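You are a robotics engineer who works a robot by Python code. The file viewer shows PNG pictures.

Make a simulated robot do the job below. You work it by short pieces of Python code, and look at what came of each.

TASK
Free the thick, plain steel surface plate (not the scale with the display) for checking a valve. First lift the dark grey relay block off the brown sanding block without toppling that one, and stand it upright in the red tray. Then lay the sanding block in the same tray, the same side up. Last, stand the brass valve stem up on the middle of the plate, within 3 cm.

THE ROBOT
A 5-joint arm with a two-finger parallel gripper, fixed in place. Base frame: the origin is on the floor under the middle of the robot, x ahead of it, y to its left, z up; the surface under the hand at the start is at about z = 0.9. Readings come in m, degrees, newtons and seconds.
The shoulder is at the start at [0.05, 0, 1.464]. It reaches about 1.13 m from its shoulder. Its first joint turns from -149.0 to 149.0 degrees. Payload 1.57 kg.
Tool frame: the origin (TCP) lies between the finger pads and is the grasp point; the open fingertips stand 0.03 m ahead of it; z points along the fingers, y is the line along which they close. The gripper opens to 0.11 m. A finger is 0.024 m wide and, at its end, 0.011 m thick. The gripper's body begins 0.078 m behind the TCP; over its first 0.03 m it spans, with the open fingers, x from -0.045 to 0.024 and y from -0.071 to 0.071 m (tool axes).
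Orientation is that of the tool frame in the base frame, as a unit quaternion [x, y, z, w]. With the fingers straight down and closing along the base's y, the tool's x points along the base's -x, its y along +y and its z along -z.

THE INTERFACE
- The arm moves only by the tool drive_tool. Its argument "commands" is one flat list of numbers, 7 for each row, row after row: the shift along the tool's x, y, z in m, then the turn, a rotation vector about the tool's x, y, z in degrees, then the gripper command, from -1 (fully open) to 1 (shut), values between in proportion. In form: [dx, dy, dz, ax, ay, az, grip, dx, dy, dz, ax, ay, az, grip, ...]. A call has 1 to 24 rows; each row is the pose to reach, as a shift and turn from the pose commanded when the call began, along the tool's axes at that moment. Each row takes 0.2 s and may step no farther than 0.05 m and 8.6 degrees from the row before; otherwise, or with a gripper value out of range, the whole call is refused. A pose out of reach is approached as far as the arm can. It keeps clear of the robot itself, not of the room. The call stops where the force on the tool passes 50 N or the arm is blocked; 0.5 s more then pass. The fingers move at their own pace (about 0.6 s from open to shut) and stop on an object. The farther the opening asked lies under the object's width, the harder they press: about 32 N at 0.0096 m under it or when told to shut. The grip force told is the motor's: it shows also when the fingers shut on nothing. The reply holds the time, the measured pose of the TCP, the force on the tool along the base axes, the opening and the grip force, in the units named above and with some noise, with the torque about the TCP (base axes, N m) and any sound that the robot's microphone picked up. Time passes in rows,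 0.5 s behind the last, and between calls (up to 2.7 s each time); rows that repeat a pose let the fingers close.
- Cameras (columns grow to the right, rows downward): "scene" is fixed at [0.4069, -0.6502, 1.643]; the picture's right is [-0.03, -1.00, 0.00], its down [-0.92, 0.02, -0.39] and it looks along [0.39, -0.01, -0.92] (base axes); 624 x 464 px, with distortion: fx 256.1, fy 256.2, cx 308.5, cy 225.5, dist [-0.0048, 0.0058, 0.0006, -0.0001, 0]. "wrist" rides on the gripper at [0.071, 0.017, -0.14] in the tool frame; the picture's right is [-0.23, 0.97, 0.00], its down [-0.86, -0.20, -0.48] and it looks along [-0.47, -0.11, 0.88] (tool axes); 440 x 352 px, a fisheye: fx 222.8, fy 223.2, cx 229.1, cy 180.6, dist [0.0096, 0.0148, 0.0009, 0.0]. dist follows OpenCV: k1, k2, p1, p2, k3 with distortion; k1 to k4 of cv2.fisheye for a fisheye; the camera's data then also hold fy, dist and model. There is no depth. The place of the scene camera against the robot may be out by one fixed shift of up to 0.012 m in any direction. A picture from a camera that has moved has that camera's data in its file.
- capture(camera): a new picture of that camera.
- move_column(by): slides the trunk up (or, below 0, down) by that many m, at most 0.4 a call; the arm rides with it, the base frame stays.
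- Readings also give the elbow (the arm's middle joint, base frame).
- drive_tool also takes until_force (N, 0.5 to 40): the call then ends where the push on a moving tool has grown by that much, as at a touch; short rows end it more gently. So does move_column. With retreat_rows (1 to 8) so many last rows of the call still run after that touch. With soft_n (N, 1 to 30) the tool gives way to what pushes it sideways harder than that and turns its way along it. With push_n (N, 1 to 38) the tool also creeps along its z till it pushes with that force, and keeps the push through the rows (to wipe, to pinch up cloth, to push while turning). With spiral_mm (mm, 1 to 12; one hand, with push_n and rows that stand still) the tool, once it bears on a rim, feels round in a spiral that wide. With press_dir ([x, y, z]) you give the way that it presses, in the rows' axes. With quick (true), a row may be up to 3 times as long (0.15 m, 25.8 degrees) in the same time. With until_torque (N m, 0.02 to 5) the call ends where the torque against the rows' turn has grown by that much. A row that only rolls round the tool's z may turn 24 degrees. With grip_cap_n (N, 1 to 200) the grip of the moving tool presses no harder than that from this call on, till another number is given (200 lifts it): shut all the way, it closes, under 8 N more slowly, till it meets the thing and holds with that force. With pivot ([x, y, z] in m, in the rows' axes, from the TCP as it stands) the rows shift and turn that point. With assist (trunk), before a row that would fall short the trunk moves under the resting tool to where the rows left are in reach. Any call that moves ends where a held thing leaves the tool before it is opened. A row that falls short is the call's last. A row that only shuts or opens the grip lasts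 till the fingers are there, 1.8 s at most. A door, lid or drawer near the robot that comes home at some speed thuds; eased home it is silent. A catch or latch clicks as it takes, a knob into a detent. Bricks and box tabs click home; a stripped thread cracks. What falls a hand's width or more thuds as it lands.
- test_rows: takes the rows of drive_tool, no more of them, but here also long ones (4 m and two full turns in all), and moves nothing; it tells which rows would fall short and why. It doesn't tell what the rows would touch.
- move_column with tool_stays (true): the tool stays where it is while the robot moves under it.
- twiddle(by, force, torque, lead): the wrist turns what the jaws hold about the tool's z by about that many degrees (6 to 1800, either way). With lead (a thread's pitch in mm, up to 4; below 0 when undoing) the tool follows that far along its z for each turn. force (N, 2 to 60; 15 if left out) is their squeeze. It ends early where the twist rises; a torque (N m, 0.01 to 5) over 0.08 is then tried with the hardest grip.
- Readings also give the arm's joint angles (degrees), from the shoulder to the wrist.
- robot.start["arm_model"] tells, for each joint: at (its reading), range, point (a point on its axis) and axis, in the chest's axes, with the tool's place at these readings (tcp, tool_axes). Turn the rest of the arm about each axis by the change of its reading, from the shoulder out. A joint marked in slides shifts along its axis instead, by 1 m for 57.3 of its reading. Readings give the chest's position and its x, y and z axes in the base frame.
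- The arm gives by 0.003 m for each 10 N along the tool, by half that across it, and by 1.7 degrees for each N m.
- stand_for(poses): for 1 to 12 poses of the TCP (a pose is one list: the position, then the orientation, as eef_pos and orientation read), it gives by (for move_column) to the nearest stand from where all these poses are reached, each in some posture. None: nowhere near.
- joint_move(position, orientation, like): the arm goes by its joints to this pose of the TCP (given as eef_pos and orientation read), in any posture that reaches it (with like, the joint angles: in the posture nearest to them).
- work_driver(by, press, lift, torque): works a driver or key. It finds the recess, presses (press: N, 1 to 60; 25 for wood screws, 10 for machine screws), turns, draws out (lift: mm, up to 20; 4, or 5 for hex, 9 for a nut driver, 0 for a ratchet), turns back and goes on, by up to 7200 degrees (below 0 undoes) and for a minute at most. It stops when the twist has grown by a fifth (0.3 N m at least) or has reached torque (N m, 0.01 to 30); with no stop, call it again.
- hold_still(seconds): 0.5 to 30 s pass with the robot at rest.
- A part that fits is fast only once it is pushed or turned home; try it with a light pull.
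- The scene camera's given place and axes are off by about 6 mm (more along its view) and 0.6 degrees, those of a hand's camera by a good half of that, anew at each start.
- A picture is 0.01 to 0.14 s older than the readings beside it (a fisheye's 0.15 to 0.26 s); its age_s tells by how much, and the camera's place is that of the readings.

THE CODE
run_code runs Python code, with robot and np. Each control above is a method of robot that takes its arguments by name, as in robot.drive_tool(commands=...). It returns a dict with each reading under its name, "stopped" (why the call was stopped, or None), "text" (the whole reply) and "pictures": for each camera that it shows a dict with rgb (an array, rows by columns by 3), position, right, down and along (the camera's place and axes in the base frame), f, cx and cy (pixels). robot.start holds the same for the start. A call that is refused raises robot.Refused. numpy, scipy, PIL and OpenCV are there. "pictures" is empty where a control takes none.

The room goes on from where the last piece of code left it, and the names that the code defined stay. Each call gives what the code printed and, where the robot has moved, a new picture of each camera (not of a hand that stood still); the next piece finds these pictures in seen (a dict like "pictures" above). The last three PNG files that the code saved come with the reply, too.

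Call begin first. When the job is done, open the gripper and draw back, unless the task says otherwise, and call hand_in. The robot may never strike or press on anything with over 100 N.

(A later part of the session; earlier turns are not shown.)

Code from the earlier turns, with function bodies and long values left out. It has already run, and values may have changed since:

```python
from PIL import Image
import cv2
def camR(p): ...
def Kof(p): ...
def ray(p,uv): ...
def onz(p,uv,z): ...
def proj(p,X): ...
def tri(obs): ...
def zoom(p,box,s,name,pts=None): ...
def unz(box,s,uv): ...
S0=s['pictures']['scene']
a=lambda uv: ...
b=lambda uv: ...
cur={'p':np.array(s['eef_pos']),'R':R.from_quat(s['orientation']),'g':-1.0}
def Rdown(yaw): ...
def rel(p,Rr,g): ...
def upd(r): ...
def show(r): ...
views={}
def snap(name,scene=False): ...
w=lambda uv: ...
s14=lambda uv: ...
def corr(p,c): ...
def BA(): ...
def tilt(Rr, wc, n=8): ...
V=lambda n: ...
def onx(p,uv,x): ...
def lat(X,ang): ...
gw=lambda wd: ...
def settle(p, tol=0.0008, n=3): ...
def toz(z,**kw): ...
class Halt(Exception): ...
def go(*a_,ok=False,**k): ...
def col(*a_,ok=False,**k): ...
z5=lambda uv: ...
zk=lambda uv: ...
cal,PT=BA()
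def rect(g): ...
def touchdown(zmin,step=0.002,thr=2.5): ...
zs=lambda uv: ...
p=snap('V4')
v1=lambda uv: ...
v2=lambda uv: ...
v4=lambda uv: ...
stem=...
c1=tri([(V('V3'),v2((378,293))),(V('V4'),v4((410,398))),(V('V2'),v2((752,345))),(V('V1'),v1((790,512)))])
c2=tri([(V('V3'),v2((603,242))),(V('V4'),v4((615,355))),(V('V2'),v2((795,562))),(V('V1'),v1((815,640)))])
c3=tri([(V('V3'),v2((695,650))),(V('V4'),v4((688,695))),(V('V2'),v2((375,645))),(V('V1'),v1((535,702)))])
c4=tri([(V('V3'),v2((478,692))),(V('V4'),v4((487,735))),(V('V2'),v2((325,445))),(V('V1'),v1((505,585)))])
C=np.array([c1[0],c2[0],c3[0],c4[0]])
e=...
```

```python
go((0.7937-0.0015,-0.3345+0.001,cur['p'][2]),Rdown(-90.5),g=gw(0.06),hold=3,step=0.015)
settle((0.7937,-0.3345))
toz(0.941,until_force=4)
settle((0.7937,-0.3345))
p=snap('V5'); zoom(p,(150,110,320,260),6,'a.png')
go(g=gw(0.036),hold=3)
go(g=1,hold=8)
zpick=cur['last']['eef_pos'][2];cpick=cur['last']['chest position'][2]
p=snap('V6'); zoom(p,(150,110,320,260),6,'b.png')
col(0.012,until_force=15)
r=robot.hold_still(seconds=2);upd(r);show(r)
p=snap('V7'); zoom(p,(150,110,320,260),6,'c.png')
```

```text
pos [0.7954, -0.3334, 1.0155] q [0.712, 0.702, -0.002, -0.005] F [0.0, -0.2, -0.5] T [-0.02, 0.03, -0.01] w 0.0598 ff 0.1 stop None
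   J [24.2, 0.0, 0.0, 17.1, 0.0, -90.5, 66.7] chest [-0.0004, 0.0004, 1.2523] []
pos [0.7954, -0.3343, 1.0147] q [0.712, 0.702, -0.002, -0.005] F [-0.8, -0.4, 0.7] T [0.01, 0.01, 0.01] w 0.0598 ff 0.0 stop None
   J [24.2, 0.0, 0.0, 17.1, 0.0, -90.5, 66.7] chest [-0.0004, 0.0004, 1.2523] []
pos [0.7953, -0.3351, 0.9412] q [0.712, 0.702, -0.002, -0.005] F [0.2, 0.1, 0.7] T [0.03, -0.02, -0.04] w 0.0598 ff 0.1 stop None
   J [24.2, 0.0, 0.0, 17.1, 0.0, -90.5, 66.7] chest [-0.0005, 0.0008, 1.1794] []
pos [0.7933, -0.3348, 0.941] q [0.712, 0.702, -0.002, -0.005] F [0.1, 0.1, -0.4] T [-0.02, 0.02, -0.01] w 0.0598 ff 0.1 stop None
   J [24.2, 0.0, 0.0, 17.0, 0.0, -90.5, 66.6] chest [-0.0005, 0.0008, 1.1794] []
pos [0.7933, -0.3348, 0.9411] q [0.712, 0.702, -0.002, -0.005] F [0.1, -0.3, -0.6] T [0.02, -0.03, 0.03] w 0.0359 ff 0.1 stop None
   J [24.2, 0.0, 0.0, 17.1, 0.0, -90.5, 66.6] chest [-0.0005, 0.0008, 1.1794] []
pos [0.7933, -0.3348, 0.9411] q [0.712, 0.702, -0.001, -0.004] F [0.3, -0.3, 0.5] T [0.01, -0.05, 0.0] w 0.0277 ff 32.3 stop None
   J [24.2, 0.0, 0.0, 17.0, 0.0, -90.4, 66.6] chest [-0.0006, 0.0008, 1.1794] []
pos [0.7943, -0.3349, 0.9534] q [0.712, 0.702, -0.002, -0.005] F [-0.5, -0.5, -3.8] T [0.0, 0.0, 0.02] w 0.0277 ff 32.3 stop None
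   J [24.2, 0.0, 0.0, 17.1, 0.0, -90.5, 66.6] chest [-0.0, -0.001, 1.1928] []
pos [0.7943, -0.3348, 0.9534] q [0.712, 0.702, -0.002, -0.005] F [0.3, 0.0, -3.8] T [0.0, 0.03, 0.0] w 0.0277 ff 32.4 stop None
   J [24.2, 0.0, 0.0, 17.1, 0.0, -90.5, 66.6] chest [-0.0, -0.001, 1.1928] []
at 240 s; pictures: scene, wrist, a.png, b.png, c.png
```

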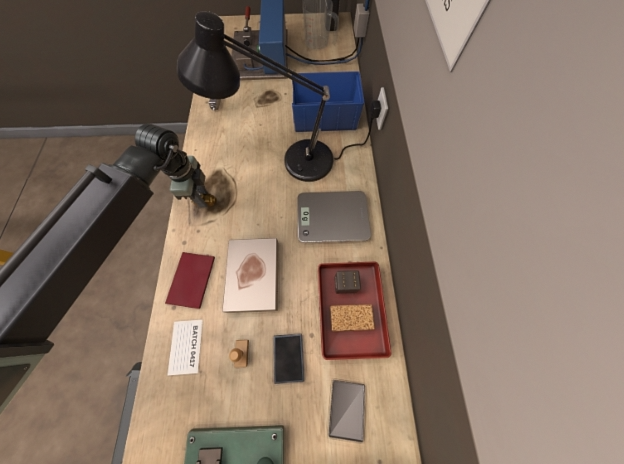

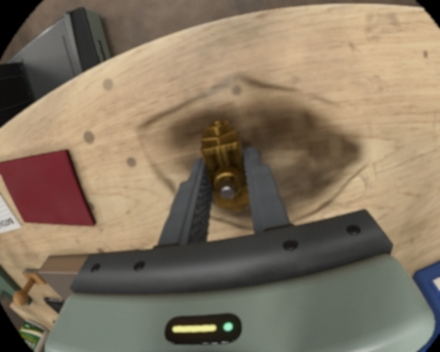

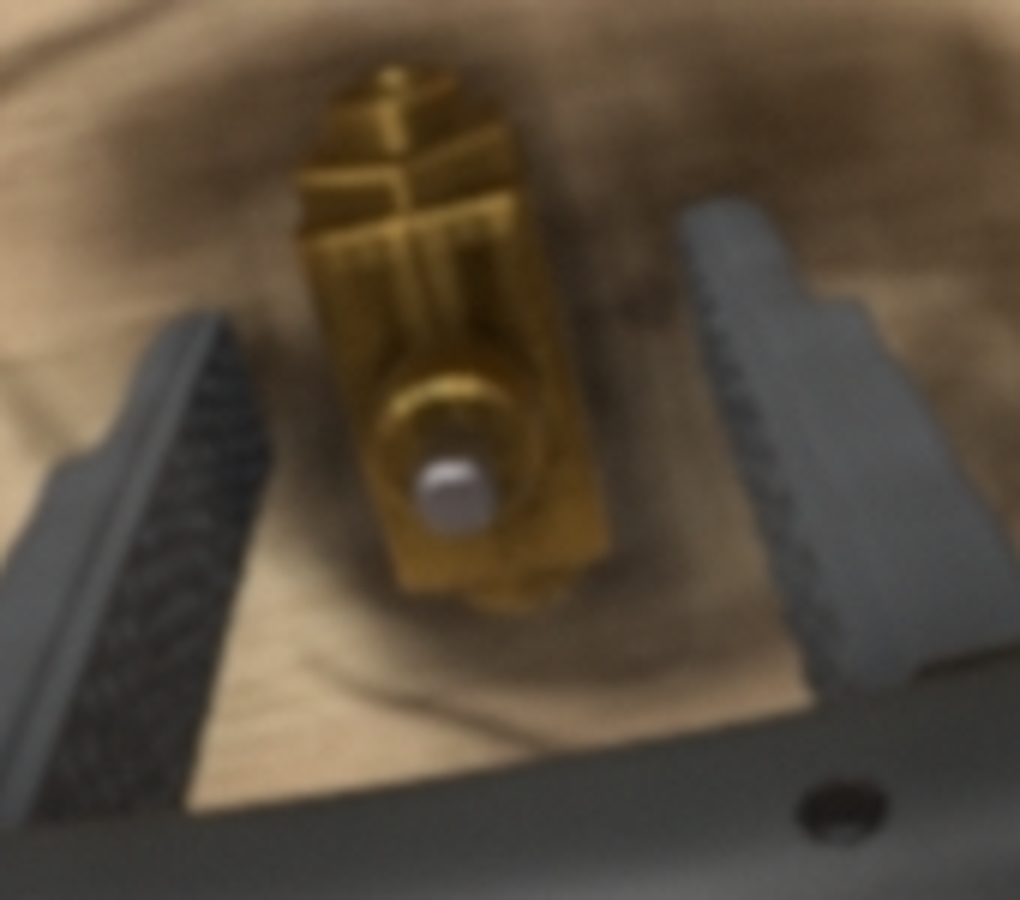

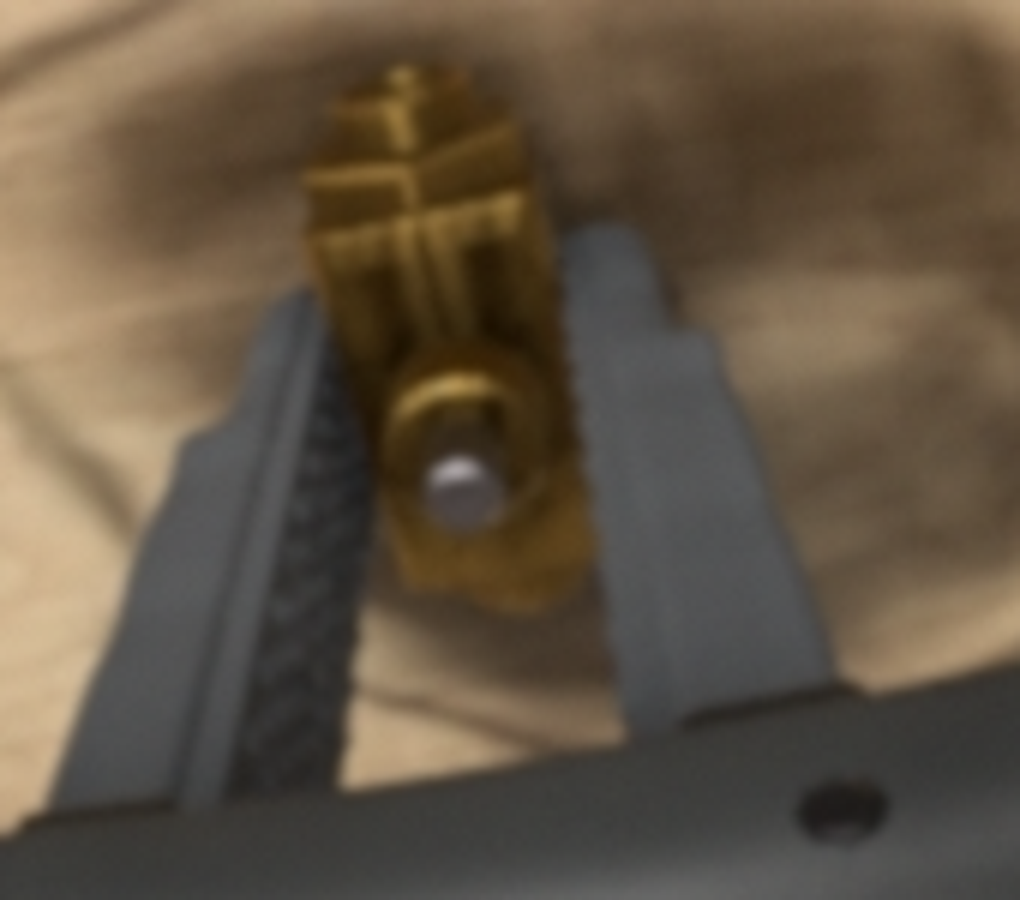

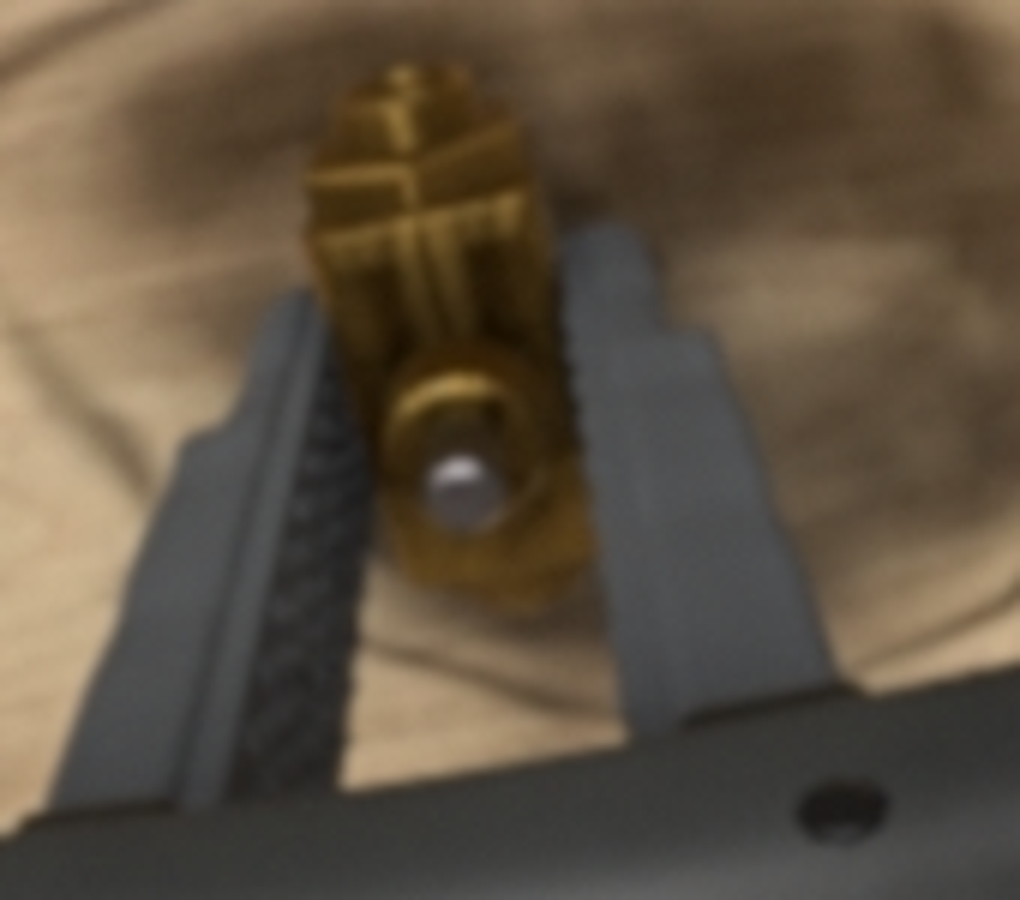

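```python
go((0.715,-0.47,cur['p'][2]),step=0.008,hold=2)
toz(0.996,until_force=15)
go((0.556,-0.498,cur['p'][2]),step=0.008,hold=2)
settle((0.556,-0.498),tol=0.0015)
p=snap('X1')
Pq=np.array([PT['P'+str(i)] for i in range(1,5)])
zoom(p,(80,30,380,270),4,'a.png',proj(V('X1'),np.r_[Pq,[Pq.mean(0)]]))
```

```text
pos [0.7161, -0.4696, 0.9543] q [0.712, 0.702, -0.002, -0.005] F [-0.3, -0.1, -4.7] T [-0.01, 0.01, 0.0] w 0.0277 ff 32.0 stop None
   J [35.2, 0.0, 0.0, 17.0, -0.1, -90.5, 55.6] chest [-0.0002, -0.0004, 1.1923] []
pos [0.7162, -0.4714, 0.9962] q [0.712, 0.702, -0.002, -0.005] F [-0.1, -0.2, -4.7] T [0.0, 0.0, 0.0] w 0.0277 ff 32.5 stop None
   J [35.2, 0.0, 0.0, 17.0, -0.1, -90.5, 55.6] chest [0.0003, 0.0002, 1.2343] []
pos [0.5571, -0.4974, 0.9959] q [0.712, 0.702, -0.002, -0.005] F [0.6, -0.1, -3.9] T [0.01, 0.03, 0.0] w 0.0277 ff 31.6 stop None
   J [44.4, 0.0, 0.0, 11.0, -0.2, -90.4, 46.4] chest [0.0003, 0.0002, 1.2345] []
pos [0.5571, -0.4974, 0.996] q [0.712, 0.702, -0.002, -0.005] F [-1.0, 0.1, -5.1] T [0.0, -0.01, 0.01] w 0.0277 ff 31.8 stop None
   J [44.4, 0.0, 0.0, 11.0, -0.2, -90.4, 46.5] chest [0.0002, 0.0002, 1.2345] []
at 254 s; pictures: scene, wrist, a.png
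```

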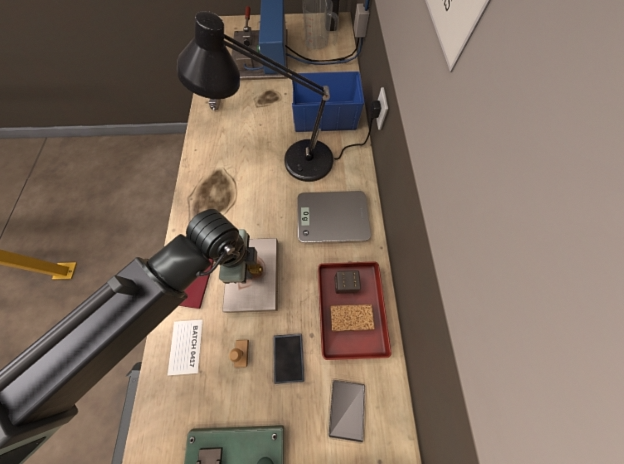

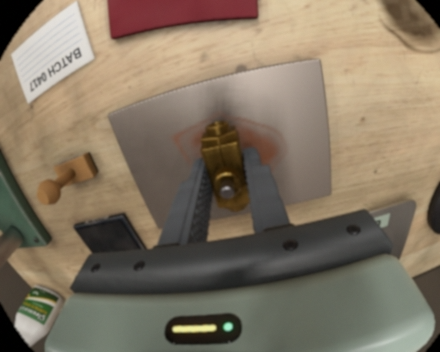

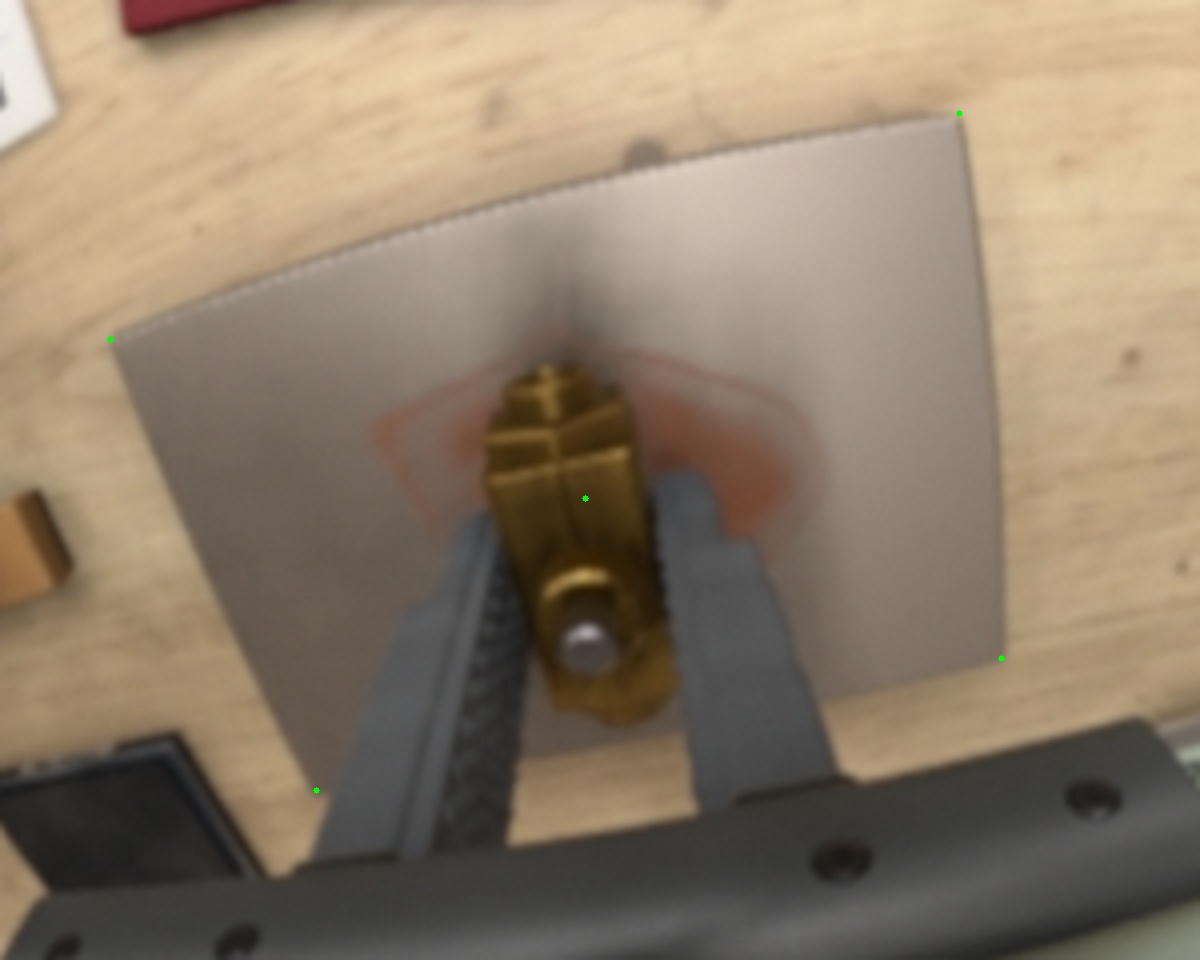

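```python
toz(0.988,until_force=4)
td=touchdown(0.974,thr=3.0)
print(td,cur['last']['chest position'][2]-cpick)
```

```text
pos [0.5577, -0.4982, 0.988] q [0.712, 0.702, -0.002, -0.005] F [-0.8, -0.5, -3.8] T [0.01, 0.02, -0.02] w 0.0277 ff 31.6 stop None
   J [44.4, 0.0, 0.0, 11.0, -0.2, -90.5, 46.4] chest [0.0012, -0.0003, 1.227] []
[0.5577, -0.4966, 0.9855] [-0.1, -0.1, -3.2] 1.224 0.0277 None
[0.5578, -0.4964, 0.9851] [-0.3, -0.3, -4.3] 1.2234 0.0277 None
[0.5567, -0.4976, 0.981] [0.1, 0.8, -5.1] 1.2202 0.0277 None
[0.5568, -0.4991, 0.9823] [-0.2, -0.8, -4.0] 1.2211 0.0277 the force on the tool changed by as much as was asked; the commanded pose is now the measured one
True 0.04170000000000007
at 262 s; pictures: scene, wrist
```

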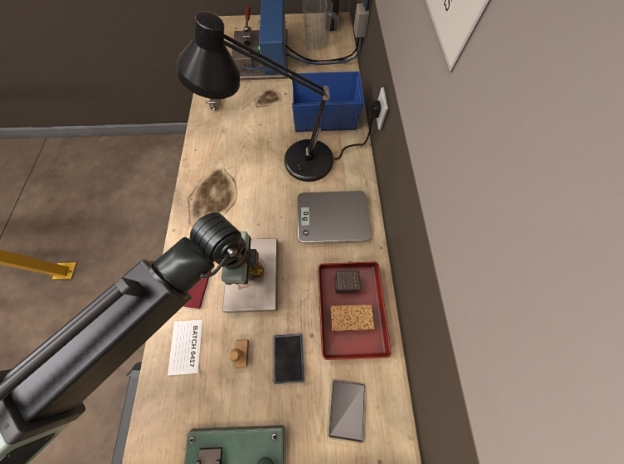

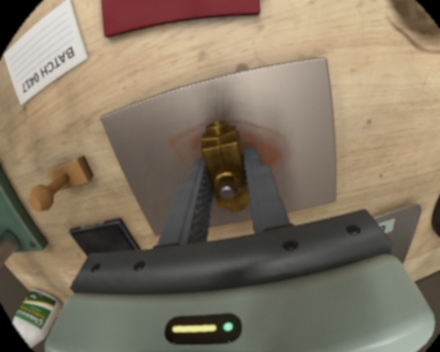

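```python
for i in range(3):
    r=col(-0.002,until_force=20,ok=True,verbose=False);st=r['stopped']
    r=robot.hold_still(seconds=1.2);upd(r);print(r['eef_pos'],r['force'],r['chest position'][2],st)
    if r['force'][2]>-1.5 or st: break
```

```text
[0.5567, -0.4978, 0.9818] [1.7, -0.2, 9.3] 1.2193 None
at 264 s; pictures: scene, wrist
```

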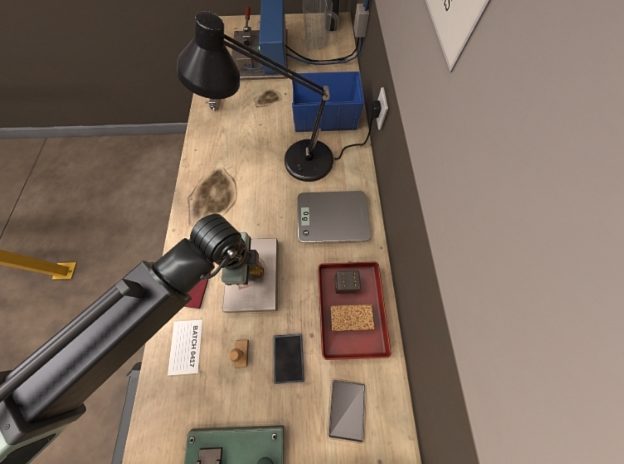

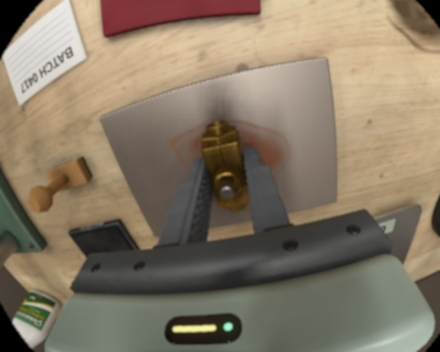

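```python
go(g=gw(0.06),hold=5)
toz(1.06,until_force=5)
go(g=-1,hold=4)
toz(1.11)
p=snap('Y1'); zoom(p,(130,50,330,220),5,'a.png')
go((0.53,-0.52,cur['p'][2]),Rdown(0),hold=2)
p=snap('Y2'); zoom(p,(30,0,370,260),4,'b.png')
toz(1.22)
go((0.58,-0.25,cur['p'][2]),hold=2)
robot.hold_still(seconds=2)
S2=robot.capture(camera='scene')['pictures']['scene'];views['S2']=S2
zoom(S2,(150,160,410,400),5,'c.png')
```

```text
pos [0.5576, -0.4977, 0.981] q [0.712, 0.702, -0.001, -0.003] F [0.0, -0.2, 0.0] T [-0.01, 0.02, 0.03] w 0.0599 ff 0.1 stop None
   J [44.5, 0.0, 0.0, 11.0, 0.0, -90.3, 46.3] chest [0.0001, 0.0005, 1.2189] []
pos [0.5558, -0.4992, 1.061] q [0.712, 0.702, -0.001, -0.003] F [-0.4, 0.4, 0.3] T [-0.01, -0.05, -0.01] w 0.0599 ff 0.2 stop None
   J [44.5, 0.0, 0.0, 11.0, 0.0, -90.3, 46.3] chest [-0.0007, -0.0003, 1.2978] []
pos [0.5558, -0.4992, 1.0609] q [0.712, 0.702, -0.001, -0.003] F [0.2, -0.3, -0.9] T [-0.02, -0.03, 0.01] w 0.1101 ff 0.1 stop None
   J [44.5, 0.0, 0.0, 11.0, 0.0, -90.3, 46.3] chest [-0.0007, -0.0003, 1.2977] []
pos [0.5556, -0.4983, 1.1097] q [0.712, 0.702, -0.001, -0.003] F [0.0, -0.9, 0.4] T [-0.01, -0.04, -0.01] w 0.1101 ff 0.0 stop None
   J [44.5, 0.0, 0.0, 11.0, 0.0, -90.3, 46.3] chest [-0.0002, -0.0001, 1.3468] []
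pos [0.532, -0.5209, 1.1084] q [0.004, 1.0, 0.002, -0.001] F [-0.3, 0.3, -0.7] T [-0.02, 0.01, 0.04] w 0.1101 ff 0.0 stop None
   J [47.3, 0.0, 0.0, 10.9, 0.1, -90.2, -47.0] chest [0.0002, 0.0005, 1.3466] []
pos [0.531, -0.5212, 1.2199] q [0.004, 1.0, 0.002, -0.001] F [0.0, -0.4, -0.8] T [0.03, 0.0, 0.0] w 0.1101 ff 0.1 stop None
   J [47.3, 0.0, 0.0, 10.9, 0.1, -90.2, -46.8] chest [0.0001, -0.0003, 1.4576] []
pos [0.5816, -0.25, 1.2206] q [0.005, 1.0, 0.001, -0.001] F [0.4, 0.1, 0.6] T [0.03, -0.03, 0.0] w 0.1101 ff 0.1 stop None
   J [25.2, 0.0, 0.0, 3.9, 0.0, -90.1, -24.7] chest [-0.0001, -0.0006, 1.4581] []
at 286 s; pictures: scene, wrist, a.png, b.png, c.png
```

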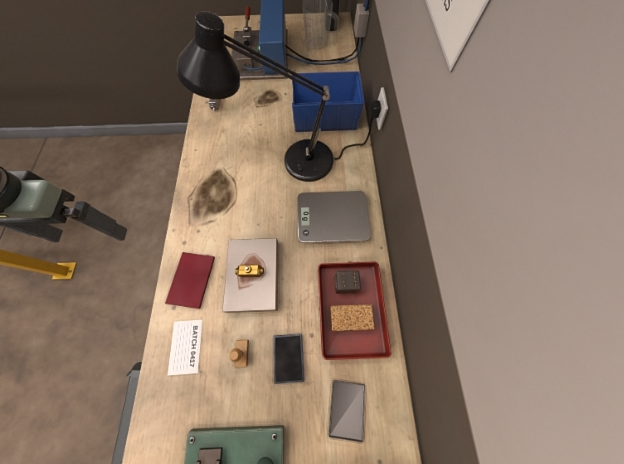

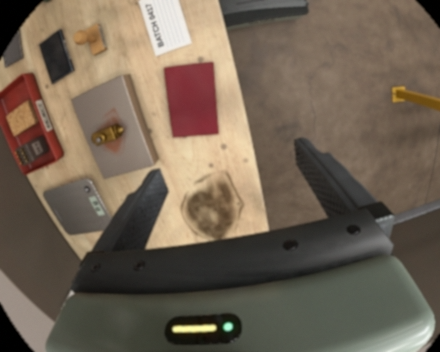

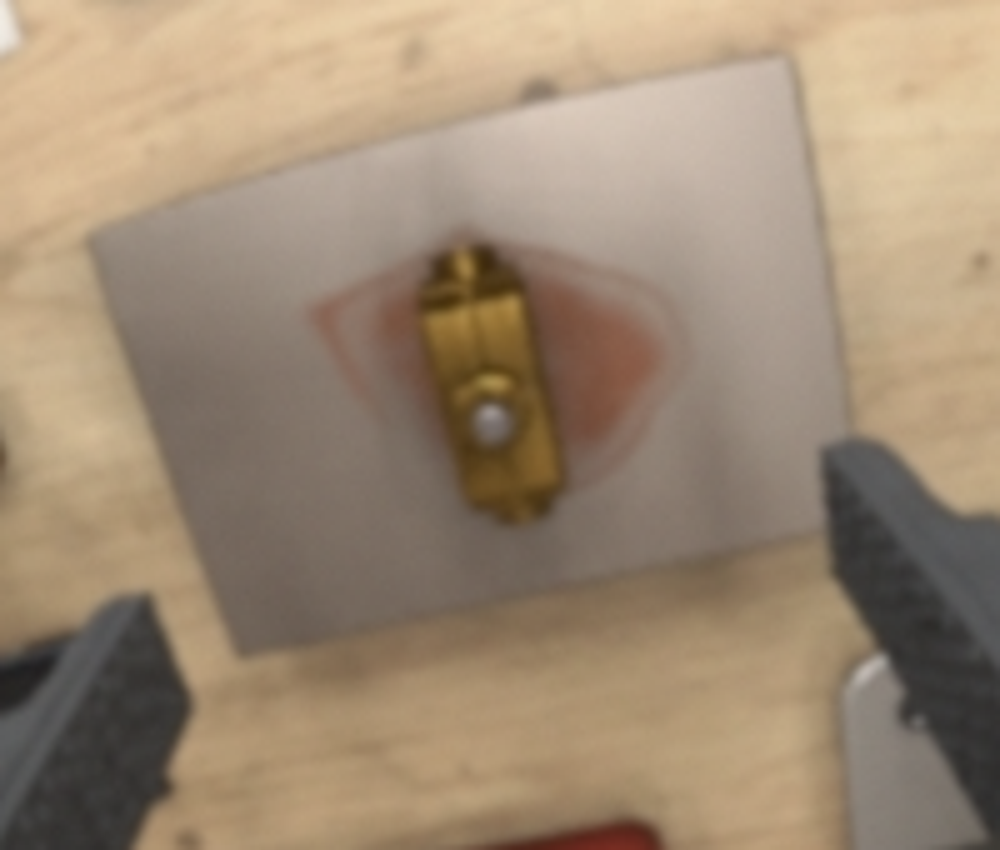

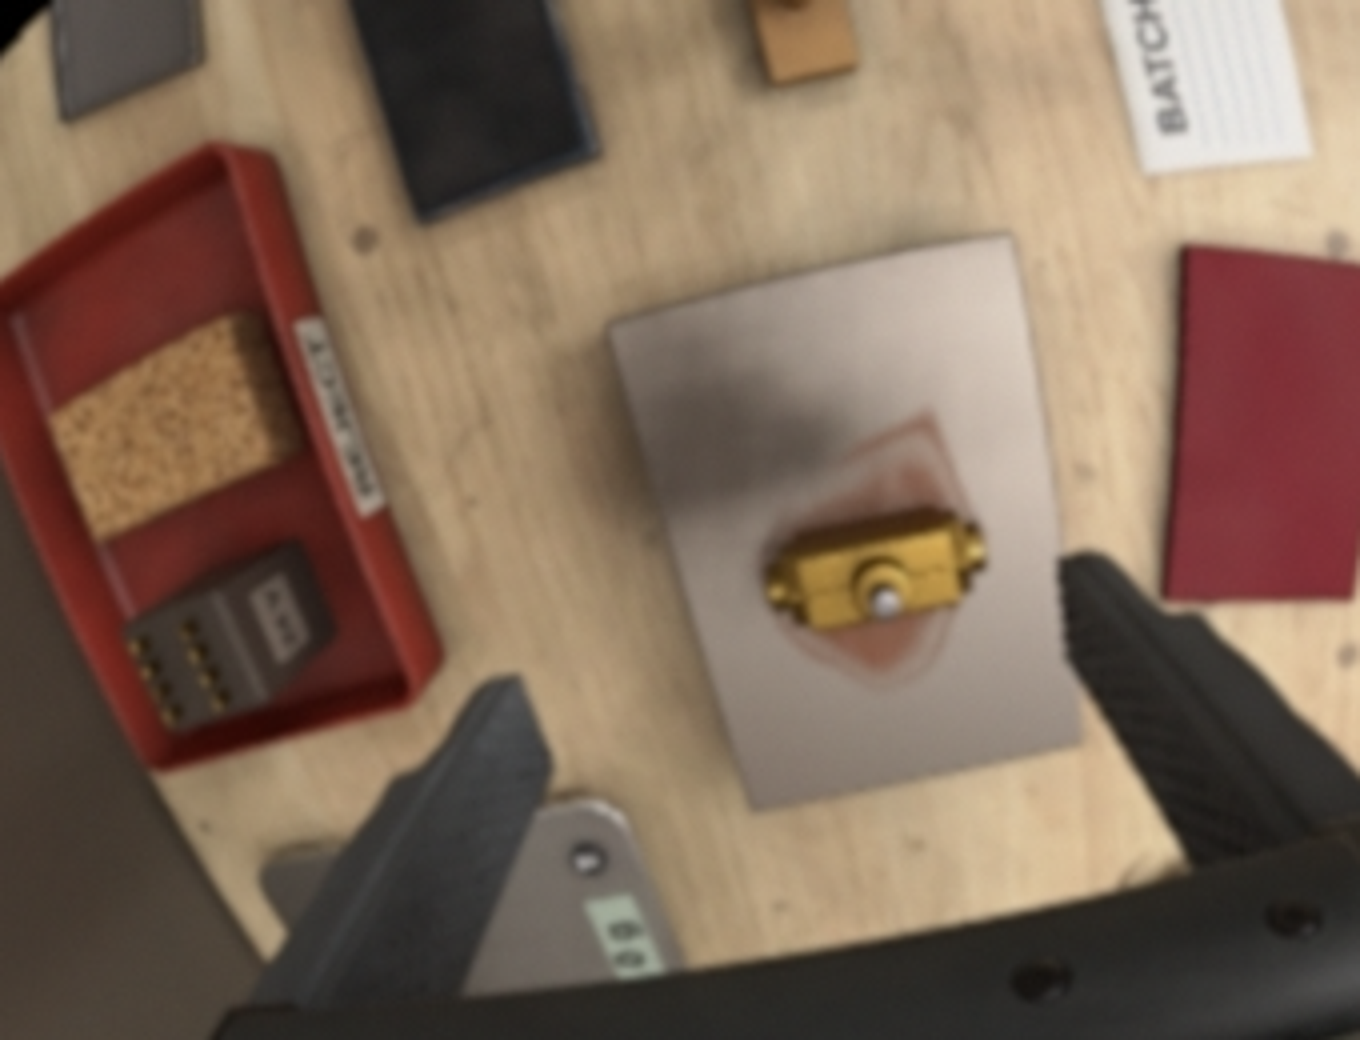

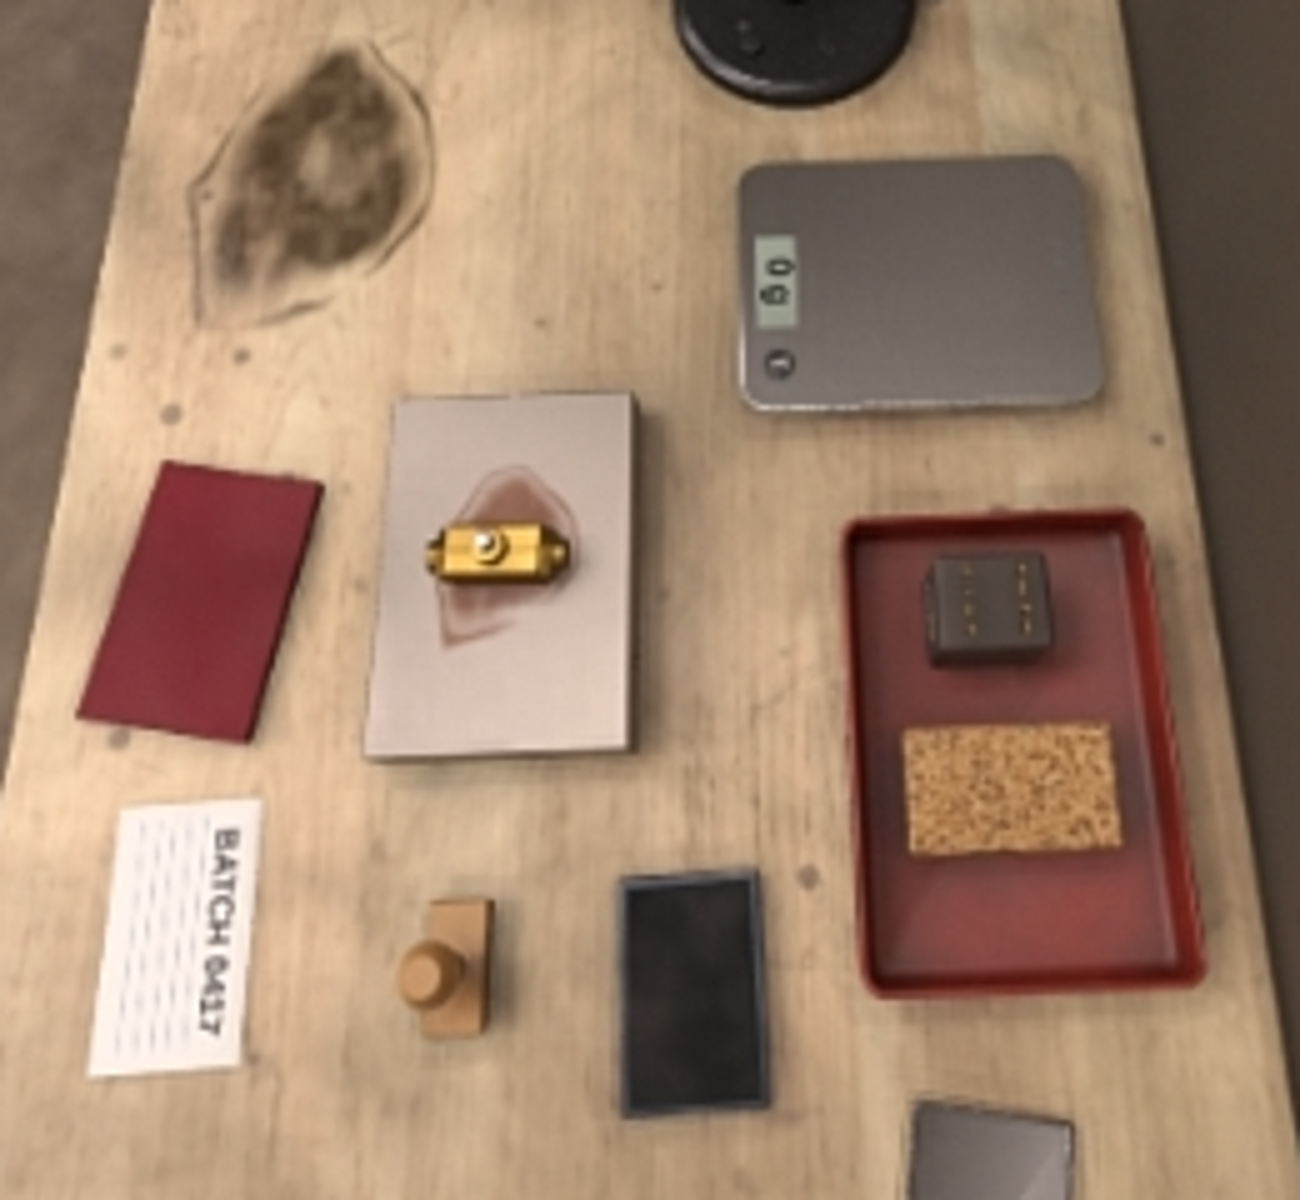

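```python
st=tri([(V('Y1'),z5((491,424))),(V('Y2'),w((884,601))),(V('S2'),a((485,541)))]);print(st)
pc=onz(V('Y2'),w([(1010,233),(607,327),(754,812),(1082,742)]),0.946).mean(0)
print('plate middle',pc,'offset',np.linalg.norm(st[0][:2]-pc[:2]))
A=cv2.GaussianBlur(S0['rgb'].astype(np.float32),(0,0),1);B=cv2.GaussianBlur(S2['rgb'].astype(np.float32),(0,0),1)
B*=np.median(A/(B+1e-3),axis=(0,1))
Image.fromarray(np.clip(np.abs(A-B).max(2)*4,0,255).astype(np.uint8)).resize((1248,928)).save('a.png')
```

```text
(array([ 0.5567, -0.4992,  0.9978]), [array([0.4, 0.3]), array([ 0.2, -0.3]), array([-0. ,  0.1])])
plate middle [ 0.556  -0.4992  0.946 ] offset 0.0007270131675733265
at 286 s; pictures: a.png
```

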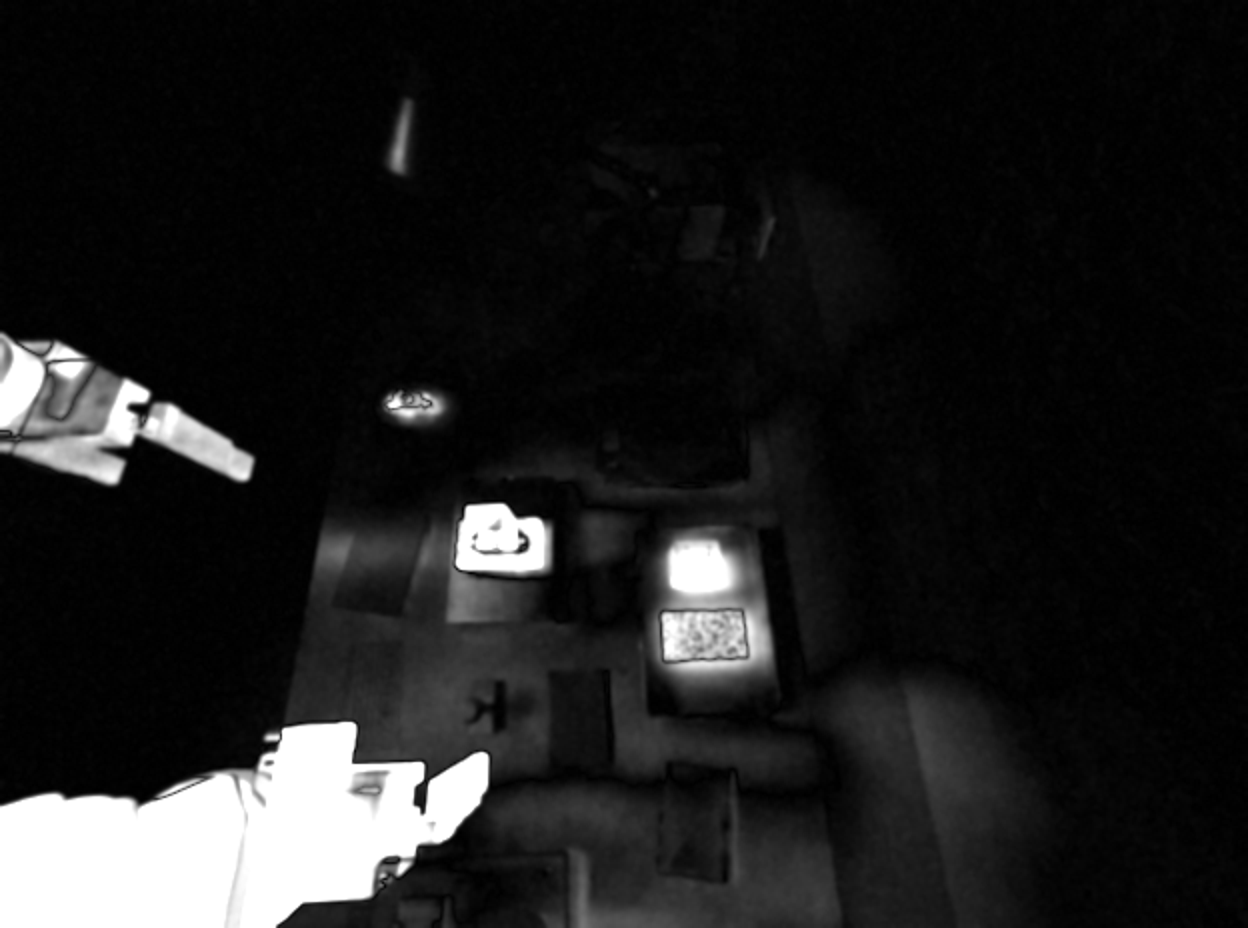

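Request:
hand_in()

```text
Handed in.
```

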